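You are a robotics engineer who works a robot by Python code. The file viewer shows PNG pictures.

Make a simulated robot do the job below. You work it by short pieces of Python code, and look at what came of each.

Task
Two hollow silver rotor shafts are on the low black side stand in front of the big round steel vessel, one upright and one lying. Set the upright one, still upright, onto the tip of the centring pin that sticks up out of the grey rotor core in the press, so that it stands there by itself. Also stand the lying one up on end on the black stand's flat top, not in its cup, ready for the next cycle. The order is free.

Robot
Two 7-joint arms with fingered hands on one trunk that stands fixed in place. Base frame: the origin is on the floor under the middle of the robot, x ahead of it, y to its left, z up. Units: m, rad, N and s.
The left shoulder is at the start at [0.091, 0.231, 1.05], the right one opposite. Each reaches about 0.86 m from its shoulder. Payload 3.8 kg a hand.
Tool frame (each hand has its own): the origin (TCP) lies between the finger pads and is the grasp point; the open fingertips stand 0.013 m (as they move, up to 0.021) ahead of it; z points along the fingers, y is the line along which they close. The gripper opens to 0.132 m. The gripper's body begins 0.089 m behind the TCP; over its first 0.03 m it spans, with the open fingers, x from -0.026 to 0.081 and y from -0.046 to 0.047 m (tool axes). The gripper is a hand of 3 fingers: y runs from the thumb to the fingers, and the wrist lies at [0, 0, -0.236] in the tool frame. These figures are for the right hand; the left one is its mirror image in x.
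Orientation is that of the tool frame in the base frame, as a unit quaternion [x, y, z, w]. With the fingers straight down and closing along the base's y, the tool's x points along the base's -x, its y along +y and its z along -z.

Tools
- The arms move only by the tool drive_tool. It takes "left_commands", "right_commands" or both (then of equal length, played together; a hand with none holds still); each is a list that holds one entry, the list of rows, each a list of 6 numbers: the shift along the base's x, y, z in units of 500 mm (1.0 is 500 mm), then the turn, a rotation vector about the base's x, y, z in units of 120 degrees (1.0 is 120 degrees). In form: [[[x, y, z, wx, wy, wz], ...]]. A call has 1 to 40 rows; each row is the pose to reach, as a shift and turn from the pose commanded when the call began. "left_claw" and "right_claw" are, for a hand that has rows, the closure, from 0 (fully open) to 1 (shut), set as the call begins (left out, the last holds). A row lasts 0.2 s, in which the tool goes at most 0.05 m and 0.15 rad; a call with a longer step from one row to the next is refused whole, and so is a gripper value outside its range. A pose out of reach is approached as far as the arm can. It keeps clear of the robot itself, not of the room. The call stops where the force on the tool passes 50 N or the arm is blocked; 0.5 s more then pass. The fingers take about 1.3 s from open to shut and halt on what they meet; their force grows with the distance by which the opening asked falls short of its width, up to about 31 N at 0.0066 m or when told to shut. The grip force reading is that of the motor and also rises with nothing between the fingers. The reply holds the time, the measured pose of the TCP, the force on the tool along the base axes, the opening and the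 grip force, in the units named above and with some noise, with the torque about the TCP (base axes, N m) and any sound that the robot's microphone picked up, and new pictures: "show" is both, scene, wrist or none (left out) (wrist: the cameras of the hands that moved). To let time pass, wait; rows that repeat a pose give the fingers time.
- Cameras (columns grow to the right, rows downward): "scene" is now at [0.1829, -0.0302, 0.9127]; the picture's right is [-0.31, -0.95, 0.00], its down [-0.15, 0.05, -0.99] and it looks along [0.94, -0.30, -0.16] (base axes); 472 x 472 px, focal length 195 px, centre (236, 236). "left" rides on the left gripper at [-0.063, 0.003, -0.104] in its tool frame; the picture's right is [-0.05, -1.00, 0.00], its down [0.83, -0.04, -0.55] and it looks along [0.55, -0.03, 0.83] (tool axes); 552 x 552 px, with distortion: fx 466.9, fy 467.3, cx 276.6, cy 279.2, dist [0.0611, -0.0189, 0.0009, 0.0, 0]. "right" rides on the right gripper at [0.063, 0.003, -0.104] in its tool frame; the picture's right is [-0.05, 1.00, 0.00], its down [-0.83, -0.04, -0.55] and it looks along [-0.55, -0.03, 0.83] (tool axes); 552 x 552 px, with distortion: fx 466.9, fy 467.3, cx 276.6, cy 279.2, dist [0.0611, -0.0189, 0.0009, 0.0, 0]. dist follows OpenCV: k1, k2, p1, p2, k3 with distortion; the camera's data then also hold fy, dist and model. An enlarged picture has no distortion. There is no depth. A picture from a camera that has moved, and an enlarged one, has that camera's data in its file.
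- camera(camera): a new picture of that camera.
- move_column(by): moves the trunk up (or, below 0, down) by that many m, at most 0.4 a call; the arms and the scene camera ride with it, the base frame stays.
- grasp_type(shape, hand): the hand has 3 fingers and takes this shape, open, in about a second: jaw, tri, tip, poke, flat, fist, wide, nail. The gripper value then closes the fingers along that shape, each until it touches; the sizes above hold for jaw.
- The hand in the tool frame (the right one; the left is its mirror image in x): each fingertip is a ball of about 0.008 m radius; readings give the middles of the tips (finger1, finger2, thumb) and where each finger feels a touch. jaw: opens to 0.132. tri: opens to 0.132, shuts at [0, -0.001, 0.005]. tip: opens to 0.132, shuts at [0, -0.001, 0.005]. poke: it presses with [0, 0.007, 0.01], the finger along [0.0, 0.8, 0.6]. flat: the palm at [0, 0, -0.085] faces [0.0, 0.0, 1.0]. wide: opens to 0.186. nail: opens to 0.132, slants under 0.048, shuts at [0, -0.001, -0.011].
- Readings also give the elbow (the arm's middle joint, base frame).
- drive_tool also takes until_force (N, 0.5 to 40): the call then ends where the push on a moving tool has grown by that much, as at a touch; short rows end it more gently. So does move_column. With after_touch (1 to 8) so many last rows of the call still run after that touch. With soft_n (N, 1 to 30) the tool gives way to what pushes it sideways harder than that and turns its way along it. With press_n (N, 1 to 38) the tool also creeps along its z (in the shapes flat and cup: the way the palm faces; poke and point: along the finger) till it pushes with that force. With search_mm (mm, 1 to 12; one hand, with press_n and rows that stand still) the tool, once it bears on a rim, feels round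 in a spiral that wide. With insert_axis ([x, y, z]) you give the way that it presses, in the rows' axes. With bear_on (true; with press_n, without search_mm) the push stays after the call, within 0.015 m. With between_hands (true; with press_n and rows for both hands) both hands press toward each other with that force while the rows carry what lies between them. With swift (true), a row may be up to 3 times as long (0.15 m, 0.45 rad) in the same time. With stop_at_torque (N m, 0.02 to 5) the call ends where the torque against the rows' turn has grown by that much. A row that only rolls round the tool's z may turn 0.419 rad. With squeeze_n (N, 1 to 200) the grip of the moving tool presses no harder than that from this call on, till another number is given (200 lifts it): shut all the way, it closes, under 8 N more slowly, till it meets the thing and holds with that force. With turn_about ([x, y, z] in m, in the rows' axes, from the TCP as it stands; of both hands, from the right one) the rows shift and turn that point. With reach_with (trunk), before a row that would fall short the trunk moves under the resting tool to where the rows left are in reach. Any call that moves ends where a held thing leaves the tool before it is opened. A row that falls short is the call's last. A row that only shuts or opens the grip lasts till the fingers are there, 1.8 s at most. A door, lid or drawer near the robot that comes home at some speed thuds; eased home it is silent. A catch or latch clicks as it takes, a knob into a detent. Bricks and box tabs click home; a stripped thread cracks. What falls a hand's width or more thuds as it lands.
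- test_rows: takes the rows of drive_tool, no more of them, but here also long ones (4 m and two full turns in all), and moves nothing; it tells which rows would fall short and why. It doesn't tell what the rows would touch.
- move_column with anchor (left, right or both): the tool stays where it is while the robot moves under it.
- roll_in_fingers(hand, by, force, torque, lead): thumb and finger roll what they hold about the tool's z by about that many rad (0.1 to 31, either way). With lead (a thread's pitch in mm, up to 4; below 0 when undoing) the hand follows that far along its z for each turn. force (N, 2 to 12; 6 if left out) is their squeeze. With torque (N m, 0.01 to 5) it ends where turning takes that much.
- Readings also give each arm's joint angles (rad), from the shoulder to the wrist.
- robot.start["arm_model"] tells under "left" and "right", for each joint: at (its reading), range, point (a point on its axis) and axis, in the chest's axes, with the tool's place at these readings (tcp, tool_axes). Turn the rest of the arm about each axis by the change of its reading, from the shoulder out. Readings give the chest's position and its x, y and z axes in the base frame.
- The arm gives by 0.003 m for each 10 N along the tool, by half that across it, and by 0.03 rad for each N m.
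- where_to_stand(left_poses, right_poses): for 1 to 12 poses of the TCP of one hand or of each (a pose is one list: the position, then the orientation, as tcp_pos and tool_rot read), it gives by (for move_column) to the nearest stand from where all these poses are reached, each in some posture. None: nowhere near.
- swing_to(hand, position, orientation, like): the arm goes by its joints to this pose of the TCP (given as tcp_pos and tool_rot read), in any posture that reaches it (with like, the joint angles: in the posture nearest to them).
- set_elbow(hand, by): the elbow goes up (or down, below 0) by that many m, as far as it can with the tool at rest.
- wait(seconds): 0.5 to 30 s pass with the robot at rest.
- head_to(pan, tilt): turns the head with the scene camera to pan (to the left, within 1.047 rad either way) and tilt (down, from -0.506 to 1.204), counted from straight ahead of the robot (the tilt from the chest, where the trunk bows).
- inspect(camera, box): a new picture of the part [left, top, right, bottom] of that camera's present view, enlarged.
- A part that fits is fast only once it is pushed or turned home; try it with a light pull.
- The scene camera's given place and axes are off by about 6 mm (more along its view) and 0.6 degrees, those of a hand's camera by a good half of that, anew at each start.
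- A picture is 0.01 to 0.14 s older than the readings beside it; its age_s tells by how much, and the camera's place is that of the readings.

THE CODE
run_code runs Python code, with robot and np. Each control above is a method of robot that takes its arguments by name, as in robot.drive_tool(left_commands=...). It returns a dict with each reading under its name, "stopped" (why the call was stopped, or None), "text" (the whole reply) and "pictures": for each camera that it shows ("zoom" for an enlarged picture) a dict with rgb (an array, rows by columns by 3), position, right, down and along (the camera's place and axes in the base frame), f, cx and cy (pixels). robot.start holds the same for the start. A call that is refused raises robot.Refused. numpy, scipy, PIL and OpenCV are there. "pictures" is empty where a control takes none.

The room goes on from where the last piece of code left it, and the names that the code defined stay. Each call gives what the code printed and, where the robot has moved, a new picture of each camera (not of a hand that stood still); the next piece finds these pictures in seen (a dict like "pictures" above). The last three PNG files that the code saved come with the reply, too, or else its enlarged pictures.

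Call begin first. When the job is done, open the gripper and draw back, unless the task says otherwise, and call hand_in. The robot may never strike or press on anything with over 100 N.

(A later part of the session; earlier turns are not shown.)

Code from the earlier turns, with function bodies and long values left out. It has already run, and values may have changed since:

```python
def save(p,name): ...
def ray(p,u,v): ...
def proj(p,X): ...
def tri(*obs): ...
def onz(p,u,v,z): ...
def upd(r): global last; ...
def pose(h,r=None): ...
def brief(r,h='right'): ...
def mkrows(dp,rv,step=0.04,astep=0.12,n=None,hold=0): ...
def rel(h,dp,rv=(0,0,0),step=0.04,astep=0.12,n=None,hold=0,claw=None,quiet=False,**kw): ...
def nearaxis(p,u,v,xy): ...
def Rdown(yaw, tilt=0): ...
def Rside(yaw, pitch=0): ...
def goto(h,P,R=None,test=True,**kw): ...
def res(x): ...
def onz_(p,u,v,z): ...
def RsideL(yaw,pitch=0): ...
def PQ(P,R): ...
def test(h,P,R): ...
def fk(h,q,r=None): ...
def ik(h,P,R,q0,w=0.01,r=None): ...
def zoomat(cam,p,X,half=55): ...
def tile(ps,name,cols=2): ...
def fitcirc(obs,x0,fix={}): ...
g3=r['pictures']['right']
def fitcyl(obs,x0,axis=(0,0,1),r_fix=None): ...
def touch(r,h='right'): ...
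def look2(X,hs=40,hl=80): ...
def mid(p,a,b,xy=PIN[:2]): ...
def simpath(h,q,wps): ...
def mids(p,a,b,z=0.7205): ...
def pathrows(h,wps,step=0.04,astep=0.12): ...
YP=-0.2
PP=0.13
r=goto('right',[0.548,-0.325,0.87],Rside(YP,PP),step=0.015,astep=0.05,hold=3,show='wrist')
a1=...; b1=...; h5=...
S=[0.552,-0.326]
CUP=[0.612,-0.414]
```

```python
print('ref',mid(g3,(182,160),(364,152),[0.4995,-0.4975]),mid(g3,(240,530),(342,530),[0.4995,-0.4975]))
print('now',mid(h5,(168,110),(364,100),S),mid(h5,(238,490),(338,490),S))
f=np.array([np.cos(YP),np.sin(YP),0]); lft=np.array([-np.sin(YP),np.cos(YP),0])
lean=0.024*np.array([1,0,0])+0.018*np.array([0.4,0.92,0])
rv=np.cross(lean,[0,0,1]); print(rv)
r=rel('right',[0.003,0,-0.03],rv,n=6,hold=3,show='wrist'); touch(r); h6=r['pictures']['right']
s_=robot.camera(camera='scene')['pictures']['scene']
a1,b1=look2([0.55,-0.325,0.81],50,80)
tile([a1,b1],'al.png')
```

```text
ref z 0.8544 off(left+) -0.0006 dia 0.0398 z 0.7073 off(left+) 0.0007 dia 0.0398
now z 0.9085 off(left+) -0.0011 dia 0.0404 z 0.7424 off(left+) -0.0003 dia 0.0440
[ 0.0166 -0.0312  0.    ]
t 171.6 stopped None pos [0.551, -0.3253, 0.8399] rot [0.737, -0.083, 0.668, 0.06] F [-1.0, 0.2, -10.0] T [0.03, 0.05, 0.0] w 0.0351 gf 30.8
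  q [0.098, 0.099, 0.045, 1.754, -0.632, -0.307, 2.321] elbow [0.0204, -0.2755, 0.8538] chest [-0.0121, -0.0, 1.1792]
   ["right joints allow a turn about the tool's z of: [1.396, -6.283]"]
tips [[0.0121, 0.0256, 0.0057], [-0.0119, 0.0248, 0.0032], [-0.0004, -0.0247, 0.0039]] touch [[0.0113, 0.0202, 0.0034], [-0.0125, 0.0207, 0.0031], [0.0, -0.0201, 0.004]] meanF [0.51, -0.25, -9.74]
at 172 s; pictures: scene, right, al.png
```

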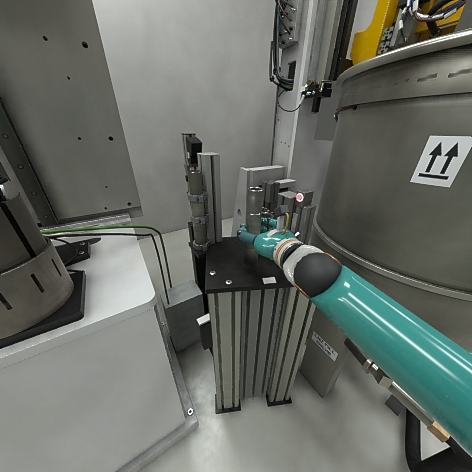

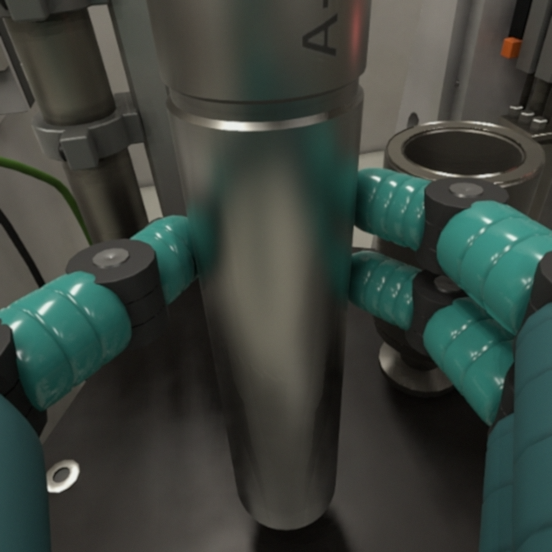

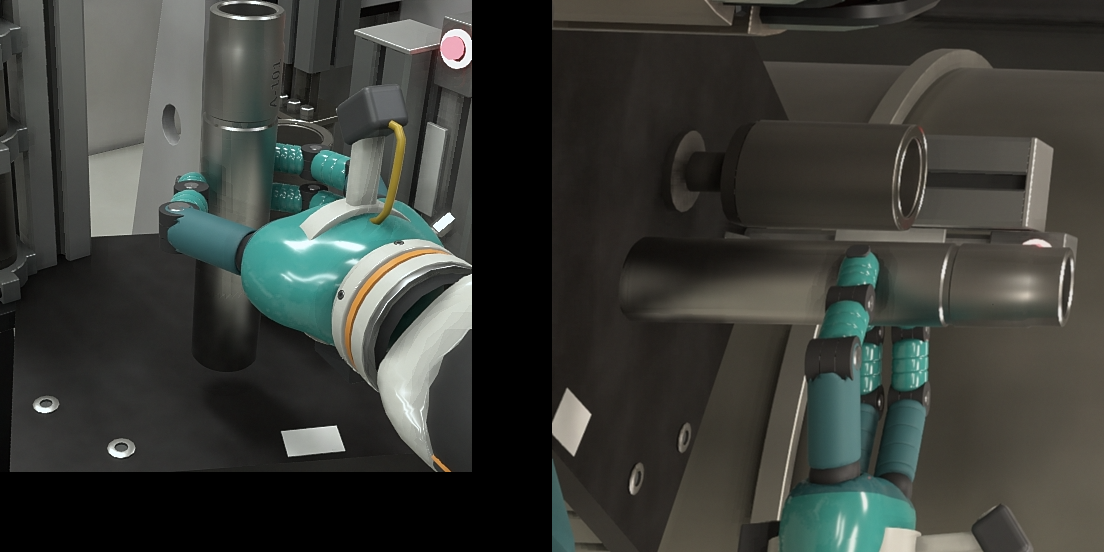

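```python
S=[0.554,-0.326]
print('scene',mid(a1,(193,345),(256,345),S),'|',mid(a1,(202,130),(277,130),S),'|',mid(a1,(208,12),(284,12),S))
print('left',mid(b1,(95,237),(95,320),S),'|',mid(b1,(390,243),(390,326),S),'|',mid(b1,(512,248),(512,324),S))
print('hand',mid(h6,(168,110),(363,100),S),mid(h6,(237,490),(337,490),S))
r=rel('right',[0,0,-0.03],n=30,hold=2,until_force=7)
r=upd(robot.wait(seconds=0.8)); brief(r); touch(r)
h7=robot.camera(camera='right')['pictures']['right']
a1,b1=look2([0.55,-0.325,0.80],50,80)
tile([a1,b1,h7],'al.png',3)
```

```text
scene z 0.7345 off(left+) 0.0030 dia 0.0379 | z 0.8739 off(left+) 0.0001 dia 0.0396 | z 0.9368 off(left+) -0.0004 dia 0.0376
left z 0.7223 off(left+) -0.0054 dia 0.0389 | z 0.8664 off(left+) -0.0044 dia 0.0391 | z 0.9264 off(left+) -0.0034 dia 0.0359
hand z 0.8796 off(left+) -0.0014 dia 0.0407 z 0.7201 off(left+) 0.0034 dia 0.0423
t 178.3 stopped stopped in row 31 (right hand): the force on the tool changed by as much as was asked; the commanded pose now lies on the row's line, as far along as the tool got pos [0.5507, -0.3246, 0.8142] rot [0.736, -0.08, 0.67, 0.062] F [0.2, 0.2, -2.8] T [-0.06, 0.0, -0.03] w 0.0347 gf 31.0
  q [0.103, 0.026, 0.11, 1.665, -0.691, -0.187, 2.309] elbow [0.025, -0.2545, 0.8518] chest [-0.0126, 0.0004, 1.1791]
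   ["right joints allow a turn about the tool's z of: [1.571, -6.283]", "stopped in row 31 (right hand): the force on the tool changed by as much as was asked; the commanded pose now lies on the row's line, as far along as the tool got"]
t 179.1 stopped None pos [0.551, -0.3249, 0.8143] rot [0.736, -0.08, 0.67, 0.061] F [-0.3, 0.2, -6.7] T [-0.05, 0.02, -0.02] w 0.0347 gf 31.3
  q [0.103, 0.026, 0.11, 1.665, -0.691, -0.187, 2.311] elbow [0.025, -0.2545, 0.8518] chest [-0.0124, 0.0003, 1.1791]
tips [[0.0121, 0.0256, 0.0057], [-0.0119, 0.0248, 0.0032], [-0.0004, -0.0247, 0.0039]] touch [[0.0114, 0.0198, 0.0035], [-0.0122, 0.0208, 0.0035], [0.0003, -0.02, 0.0038]] meanF [-0.22, -0.15, -4.49]
at 179 s; pictures: scene, right, al.png
```

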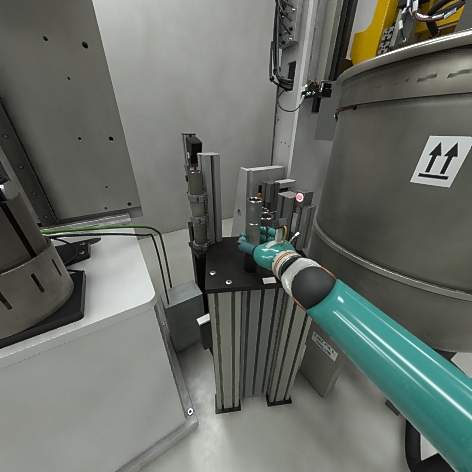

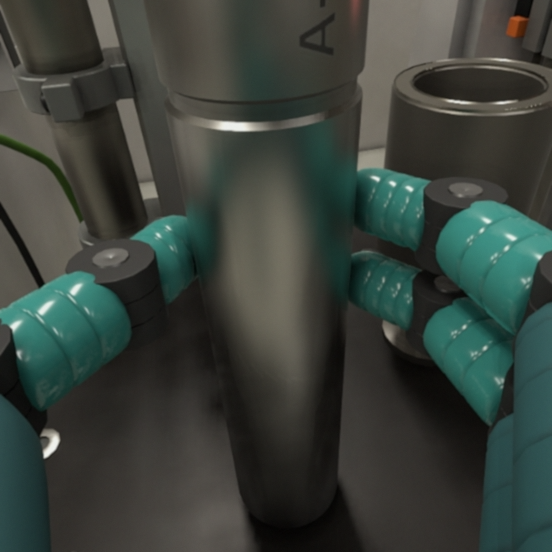

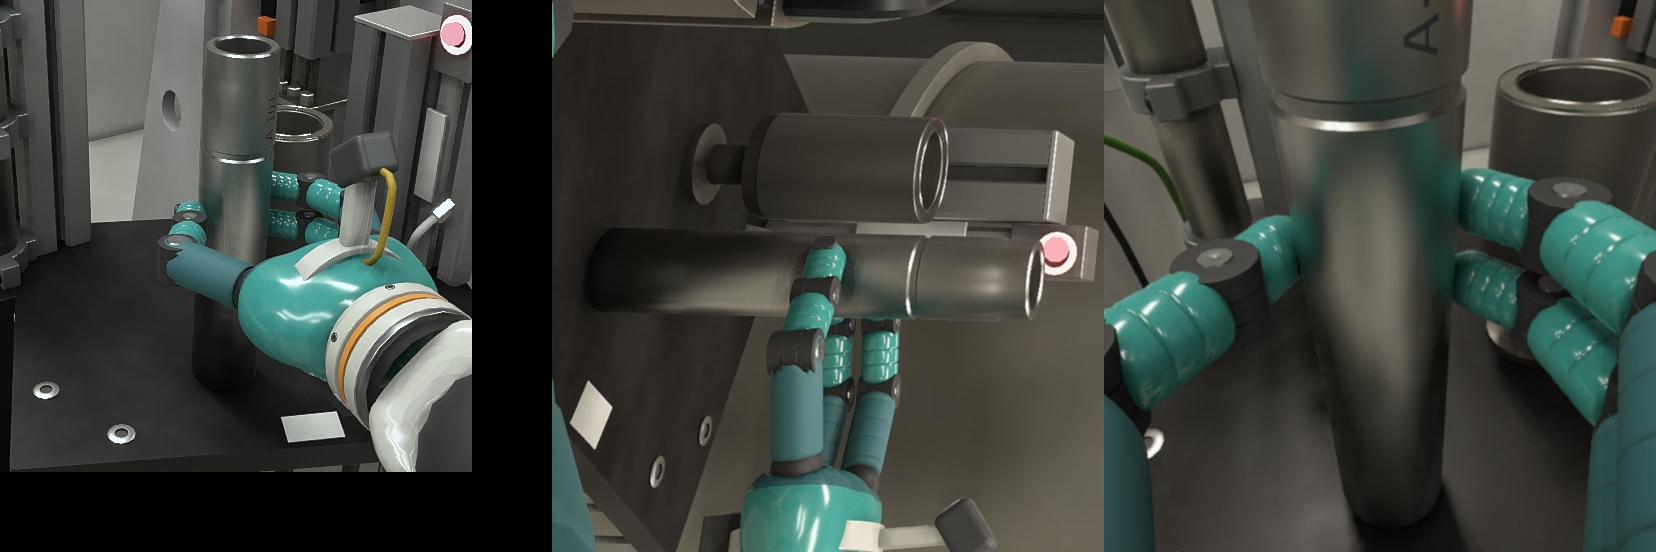

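```python
r=rel('right',[0,0.0008,-0.001],-0.008*f,n=2,hold=4); touch(r)
r=rel('right',[0,0,0],n=1,hold=4,claw=1.0,squeeze_n=5); touch(r)
r=rel('right',[0,0,0],n=1,hold=4,claw=1.0,squeeze_n=2); touch(r)
r=rel('right',[0,0,0],n=1,hold=5,claw=0.64); touch(r)
r=rel('right',[0,0,0],n=1,hold=4,claw=0.4,show='wrist'); touch(r); h8=r['pictures']['right']
a1,b1=look2([0.55,-0.325,0.80],50,80)
tile([a1,b1],'al.png')
```

```text
t 180.4 stopped None pos [0.5509, -0.3241, 0.8142] rot [0.737, -0.077, 0.669, 0.064] F [-0.8, -0.6, -4.2] T [-0.04, -0.01, 0.03] w 0.0347 gf 31.0
  q [0.103, 0.028, 0.106, 1.665, -0.693, -0.192, 2.304] elbow [0.0226, -0.2518, 0.8544] chest [-0.0125, 0.0004, 1.1792]
   ["right joints allow a turn about the tool's z of: [1.571, -6.283]"]
tips [[0.0121, 0.0256, 0.0057], [-0.0119, 0.0248, 0.0032], [-0.0004, -0.0247, 0.0039]] touch [[0.011, 0.0203, 0.0032], [-0.0121, 0.0195, 0.0039], [-0.0006, -0.0202, 0.0039]] meanF [-0.38, 0.48, -4.58]
t 181.9 stopped None pos [0.5507, -0.3245, 0.8138] rot [0.736, -0.078, 0.669, 0.065] F [-1.6, 0.6, -0.4] T [0.02, 0.01, -0.03] w 0.0349 gf 5.0
  q [0.101, 0.026, 0.108, 1.665, -0.693, -0.19, 2.304] elbow [0.0219, -0.2541, 0.8539] chest [-0.0131, 0.0005, 1.1785]
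   ["right joints allow a turn about the tool's z of: [1.571, -6.283]"]
tips [[0.0123, 0.026, 0.0051], [-0.0118, 0.0269, 0.0055], [-0.0001, -0.0272, 0.0052]] touch [[0.0109, 0.0189, 0.0053], [-0.012, 0.0201, 0.0042], [-0.0007, -0.0194, 0.0038]] meanF [-0.69, 0.21, -3.76]
t 183.0 stopped None pos [0.5506, -0.3243, 0.8137] rot [0.736, -0.078, 0.669, 0.065] F [-0.9, 1.3, -1.1] T [-0.04, -0.02, 0.0] w 0.0366 gf 2.0
  q [0.101, 0.026, 0.108, 1.667, -0.693, -0.192, 2.304] elbow [0.0219, -0.2541, 0.8539] chest [-0.0131, 0.0006, 1.1785]
   ["right joints allow a turn about the tool's z of: [1.571, -6.283]"]
tips [[0.0123, 0.026, 0.0051], [-0.0117, 0.0267, 0.0052], [0.0002, -0.0267, 0.0036]] touch [[0.0116, 0.0199, 0.0054], [-0.0124, 0.0201, 0.005], [-0.0002, -0.0203, 0.0043]] meanF [-0.84, 0.73, -1.43]
t 185.4 stopped None pos [0.5505, -0.3241, 0.8138] rot [0.737, -0.077, 0.669, 0.064] F [-0.6, -0.4, 0.2] T [-0.01, -0.02, -0.02] w 0.0459 gf 0.1
  q [0.101, 0.026, 0.106, 1.667, -0.693, -0.19, 2.304] elbow [0.0219, -0.2541, 0.8539] chest [-0.0131, 0.0005, 1.1785]
   ["right joints allow a turn about the tool's z of: [1.571, -6.283]"]
tips [[0.0123, 0.0307, 0.0059], [-0.0121, 0.0322, 0.0051], [-0.0006, -0.0333, 0.0051]] touch None meanF [-0.12, 0.1, -0.6]
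t 187.0 stopped None pos [0.5505, -0.3241, 0.8139] rot [0.736, -0.078, 0.669, 0.065] F [-0.5, 0.0, 0.7] T [0.0, -0.03, 0.03] w 0.0776 gf 0.0
  q [0.101, 0.026, 0.106, 1.667, -0.693, -0.19, 2.304] elbow [0.0219, -0.2541, 0.8539] chest [-0.0131, 0.0005, 1.1785]
   ["right joints allow a turn about the tool's z of: [1.571, -6.283]"]
tips [[0.012, 0.0465, 0.0064], [-0.0119, 0.0473, 0.0051], [0.0013, -0.0494, 0.0028]] touch None meanF [0.06, 0.07, -0.1]
at 187 s; pictures: scene, right, al.png
```

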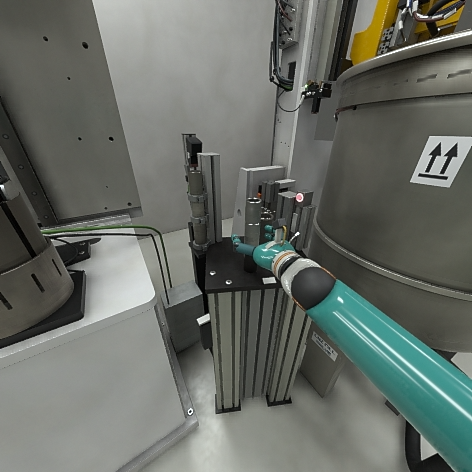

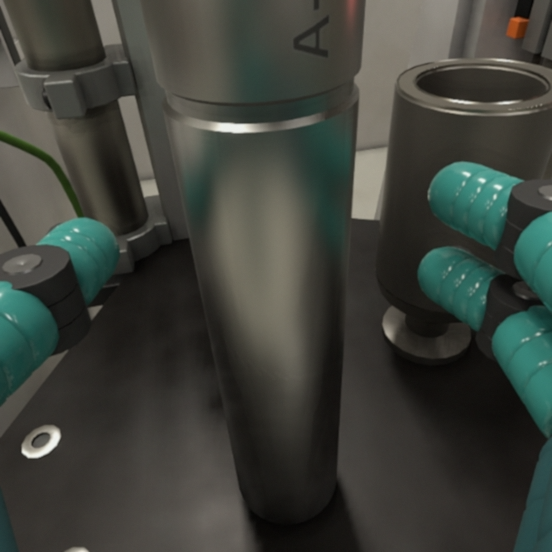

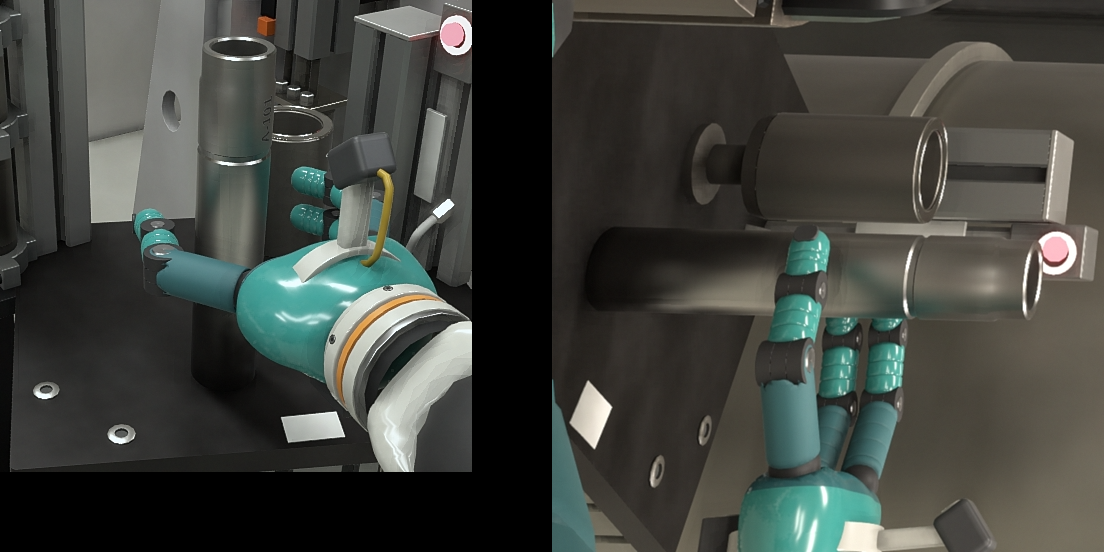

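```python
rows=mkrows(-0.085*f+[0,0,0.015],[0,0,0],step=0.01); t=robot.test_rows(right_commands=[rows])['text']; print(t)
if t.startswith('every'):
    r=rel('right',-0.085*f+[0,0,0.015],step=0.01,hold=1,until_force=3)
    r=goto('right',[0.43,-0.37,0.97],Rside(-0.15,0.15),step=0.02,claw=0.0,squeeze_n=200,hold=2)
```

```text
every row is in reach
right fingertips at the last pose, as now bent (base frame): [[0.465, -0.354, 0.839], [0.462, -0.353, 0.815], [0.481, -0.259, 0.828]]
t 191.0 stopped None pos [0.4668, -0.3056, 0.8282] rot [0.737, -0.077, 0.669, 0.064] F [-0.3, 0.0, 0.4] T [0.02, -0.02, 0.0] w 0.0776 gf 0.1
  q [-0.154, -0.019, 0.021, 1.937, -0.663, -0.211, 2.241] elbow [-0.06, -0.2369, 0.8601] chest [-0.0131, 0.0005, 1.1785]
   ["right joints allow a turn about the tool's z of: [0.349, -6.283]"]
t 193.3 stopped None pos [0.43, -0.3705, 0.9703] rot [0.754, -0.058, 0.653, 0.05] F [-0.3, 0.1, -0.2] T [0.0, -0.02, 0.02] w 0.1313 gf 0.1
  q [-0.215, 0.541, 0.07, 2.407, -0.173, -0.717, 2.279] elbow [-0.0766, -0.4055, 0.9109] chest [-0.0128, -0.0005, 1.1801]
   ["right joints allow a turn about the tool's z of: [1.745, -6.283]"]
at 193 s; pictures: scene, right
```

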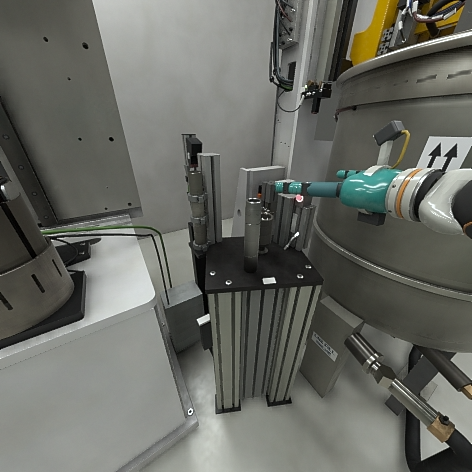

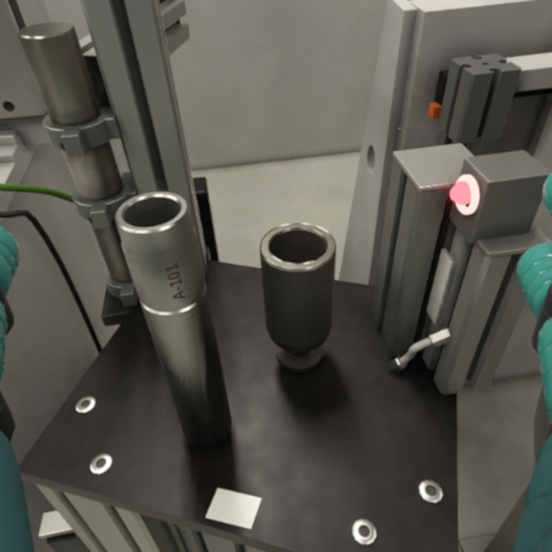

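```python
r=goto('right',[0.42,-0.42,1.06],Rside(-0.25,0.15),step=0.02)
p,q=pose('left'); r=goto('left',p+[-0.08,0.05,0.02],q,step=0.02)
r=upd(robot.wait(seconds=4)); brief(r)
s=robot.head_to(pan=-0.1,tilt=0.25)['pictures']['scene']
zA=zoomat('scene',s,[0.668,0.181,1.10],75); zB=zoomat('scene',s,[0.553,-0.325,0.80],75)
l=robot.camera(camera='left')['pictures']['left']; zC=zoomat('left',l,[0.668,0.181,1.11],160)
tile([s,zA,zB,zC],'final.png')
```

```text
NOT MOVED: right hand would fall short: row 5, 6 (row 5: joint 4 at its end (1 is at the shoulder); short by 0.016 m and 0.017 rad; another posture of the arm reaches the last pose; with reach_with the robot looks for a place from which the rows are in reach)
right fingertips at the last pose, as now bent (base frame): [[0.409, -0.494, 1.07], [0.405, -0.493, 1.047], [0.443, -0.349, 1.059]]
t 195.3 stopped None pos [0.4901, 0.4689, 1.1166] rot [-0.315, 0.632, -0.632, 0.319] F [-0.3, 0.2, 0.5] T [0.01, 0.03, 0.01] w 0.1317 gf 0.1
  q [1.641, 1.916, -2.096, 1.632, 0.838, 0.934, -2.34] elbow [0.0494, 0.5472, 1.2728] chest [-0.0126, -0.0005, 1.1801]
   ["left joints allow a turn about the tool's z of: [0.524, -5.236]"]
t 199.3 stopped None pos [0.4302, -0.3705, 0.9703] rot [0.753, -0.058, 0.653, 0.05] F [0.1, -0.6, 0.3] T [0.01, 0.0, 0.01] w 0.1313 gf 0.1
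  q [-0.215, 0.541, 0.068, 2.407, -0.173, -0.716, 2.279] elbow [-0.0766, -0.4055, 0.9109] chest [-0.0128, -0.0005, 1.1801]
at 201 s; pictures: scene, left, final.png
```

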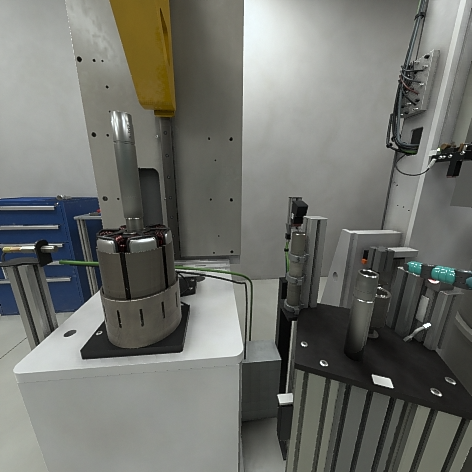

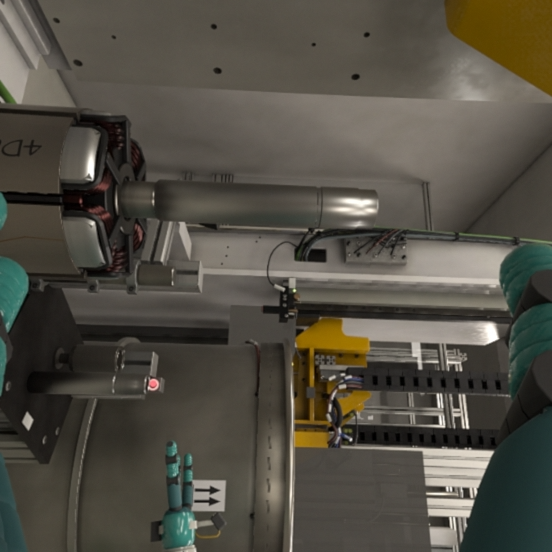

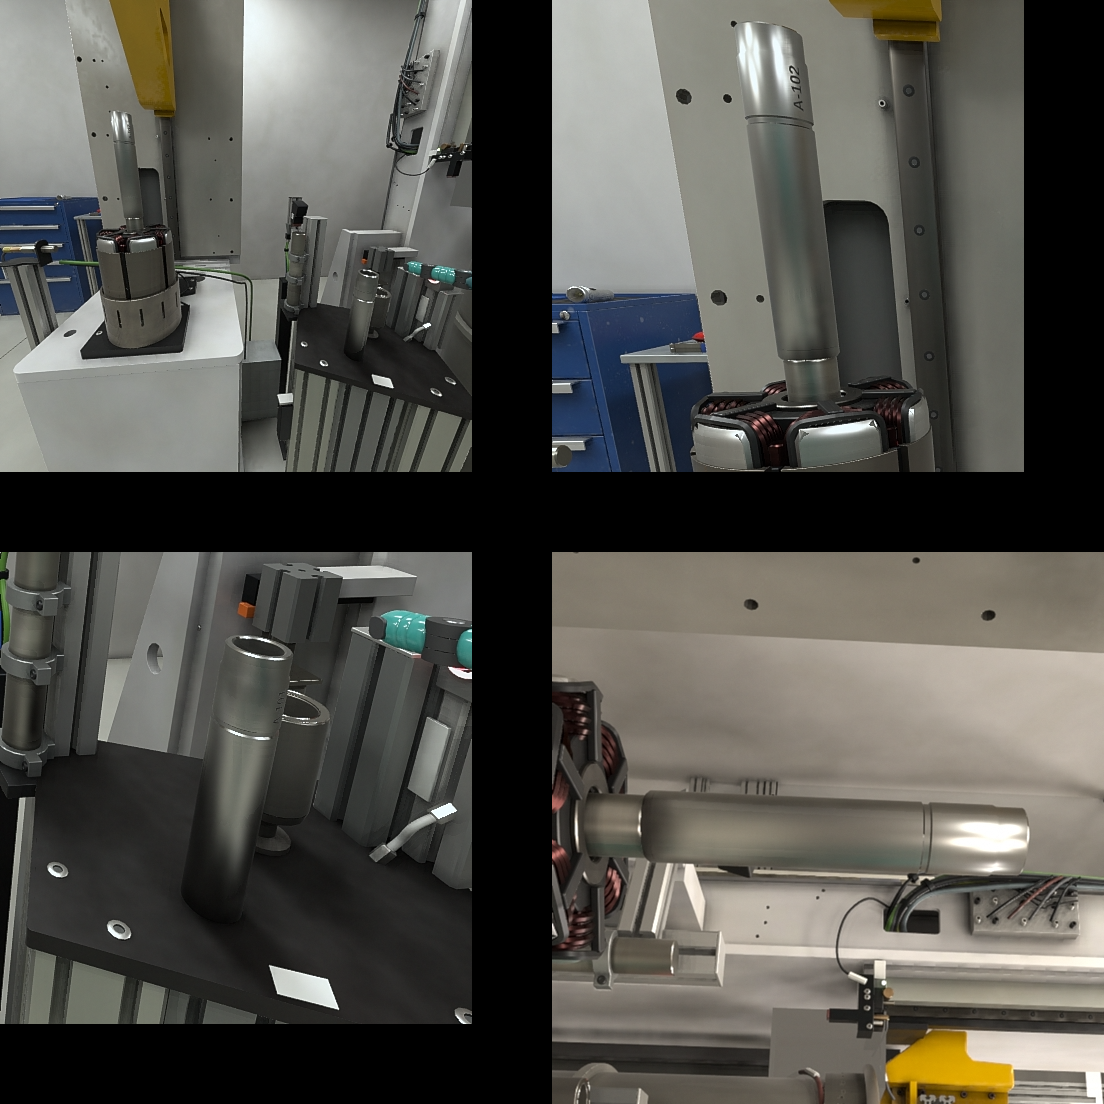

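```python
print('pin shaft scene',mid(zA,(226,345),(286,345)),'|',mid(zA,(196,130),(262,130)))
print('pin shaft left',mid(zC,(110,239),(110,309)),'|',mid(zC,(365,249),(365,320)))
S=[0.554,-0.325]
print('stand shaft',mid(zB,(183,335),(245,345),S),'|',mid(zB,(215,172),(277,182),S))
r=goto('right',[0.39,-0.43,0.95],Rside(-0.35,0.15),step=0.015,hold=2)
```

```text
pin shaft scene z 1.0267 off(left+) -0.0031 dia 0.0383 | z 1.1698 off(left+) -0.0036 dia 0.0388
pin shaft left z 1.0185 off(left+) -0.0033 dia 0.0382 | z 1.1600 off(left+) -0.0035 dia 0.0391
stand shaft z 0.7113 off(left+) 0.0025 dia 0.0384 | z 0.8488 off(left+) 0.0010 dia 0.0355
t 202.2 stopped None pos [0.3888, -0.4294, 0.9494] rot [0.748, -0.132, 0.641, 0.113] F [0.4, -0.5, 0.1] T [-0.04, -0.02, -0.01] w 0.1313 gf 0.1
  q [-0.328, 0.407, 0.169, 2.41, -0.281, -0.693, 2.304] elbow [-0.1181, -0.3704, 0.9067] chest [-0.0122, -0.0004, 1.1801]
   ["right joints allow a turn about the tool's z of: [1.571, -6.283]"]
at 202 s; pictures: scene, right
```

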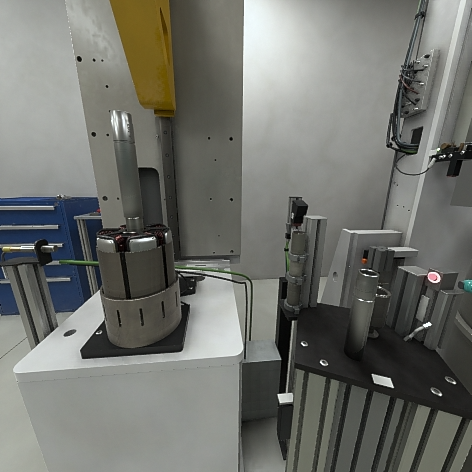

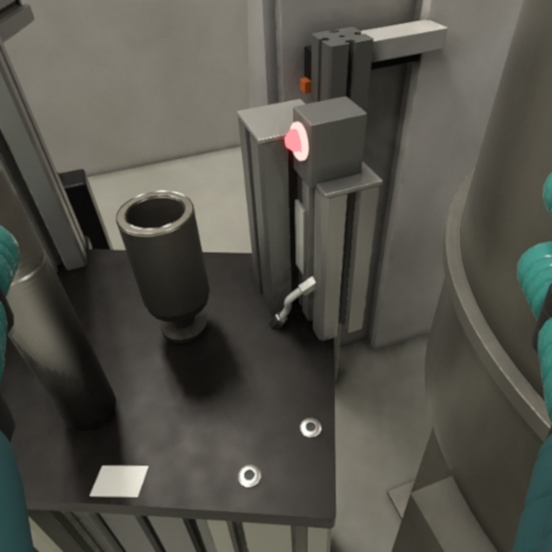

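Request:
hand_in()

```text
Handed in.
```

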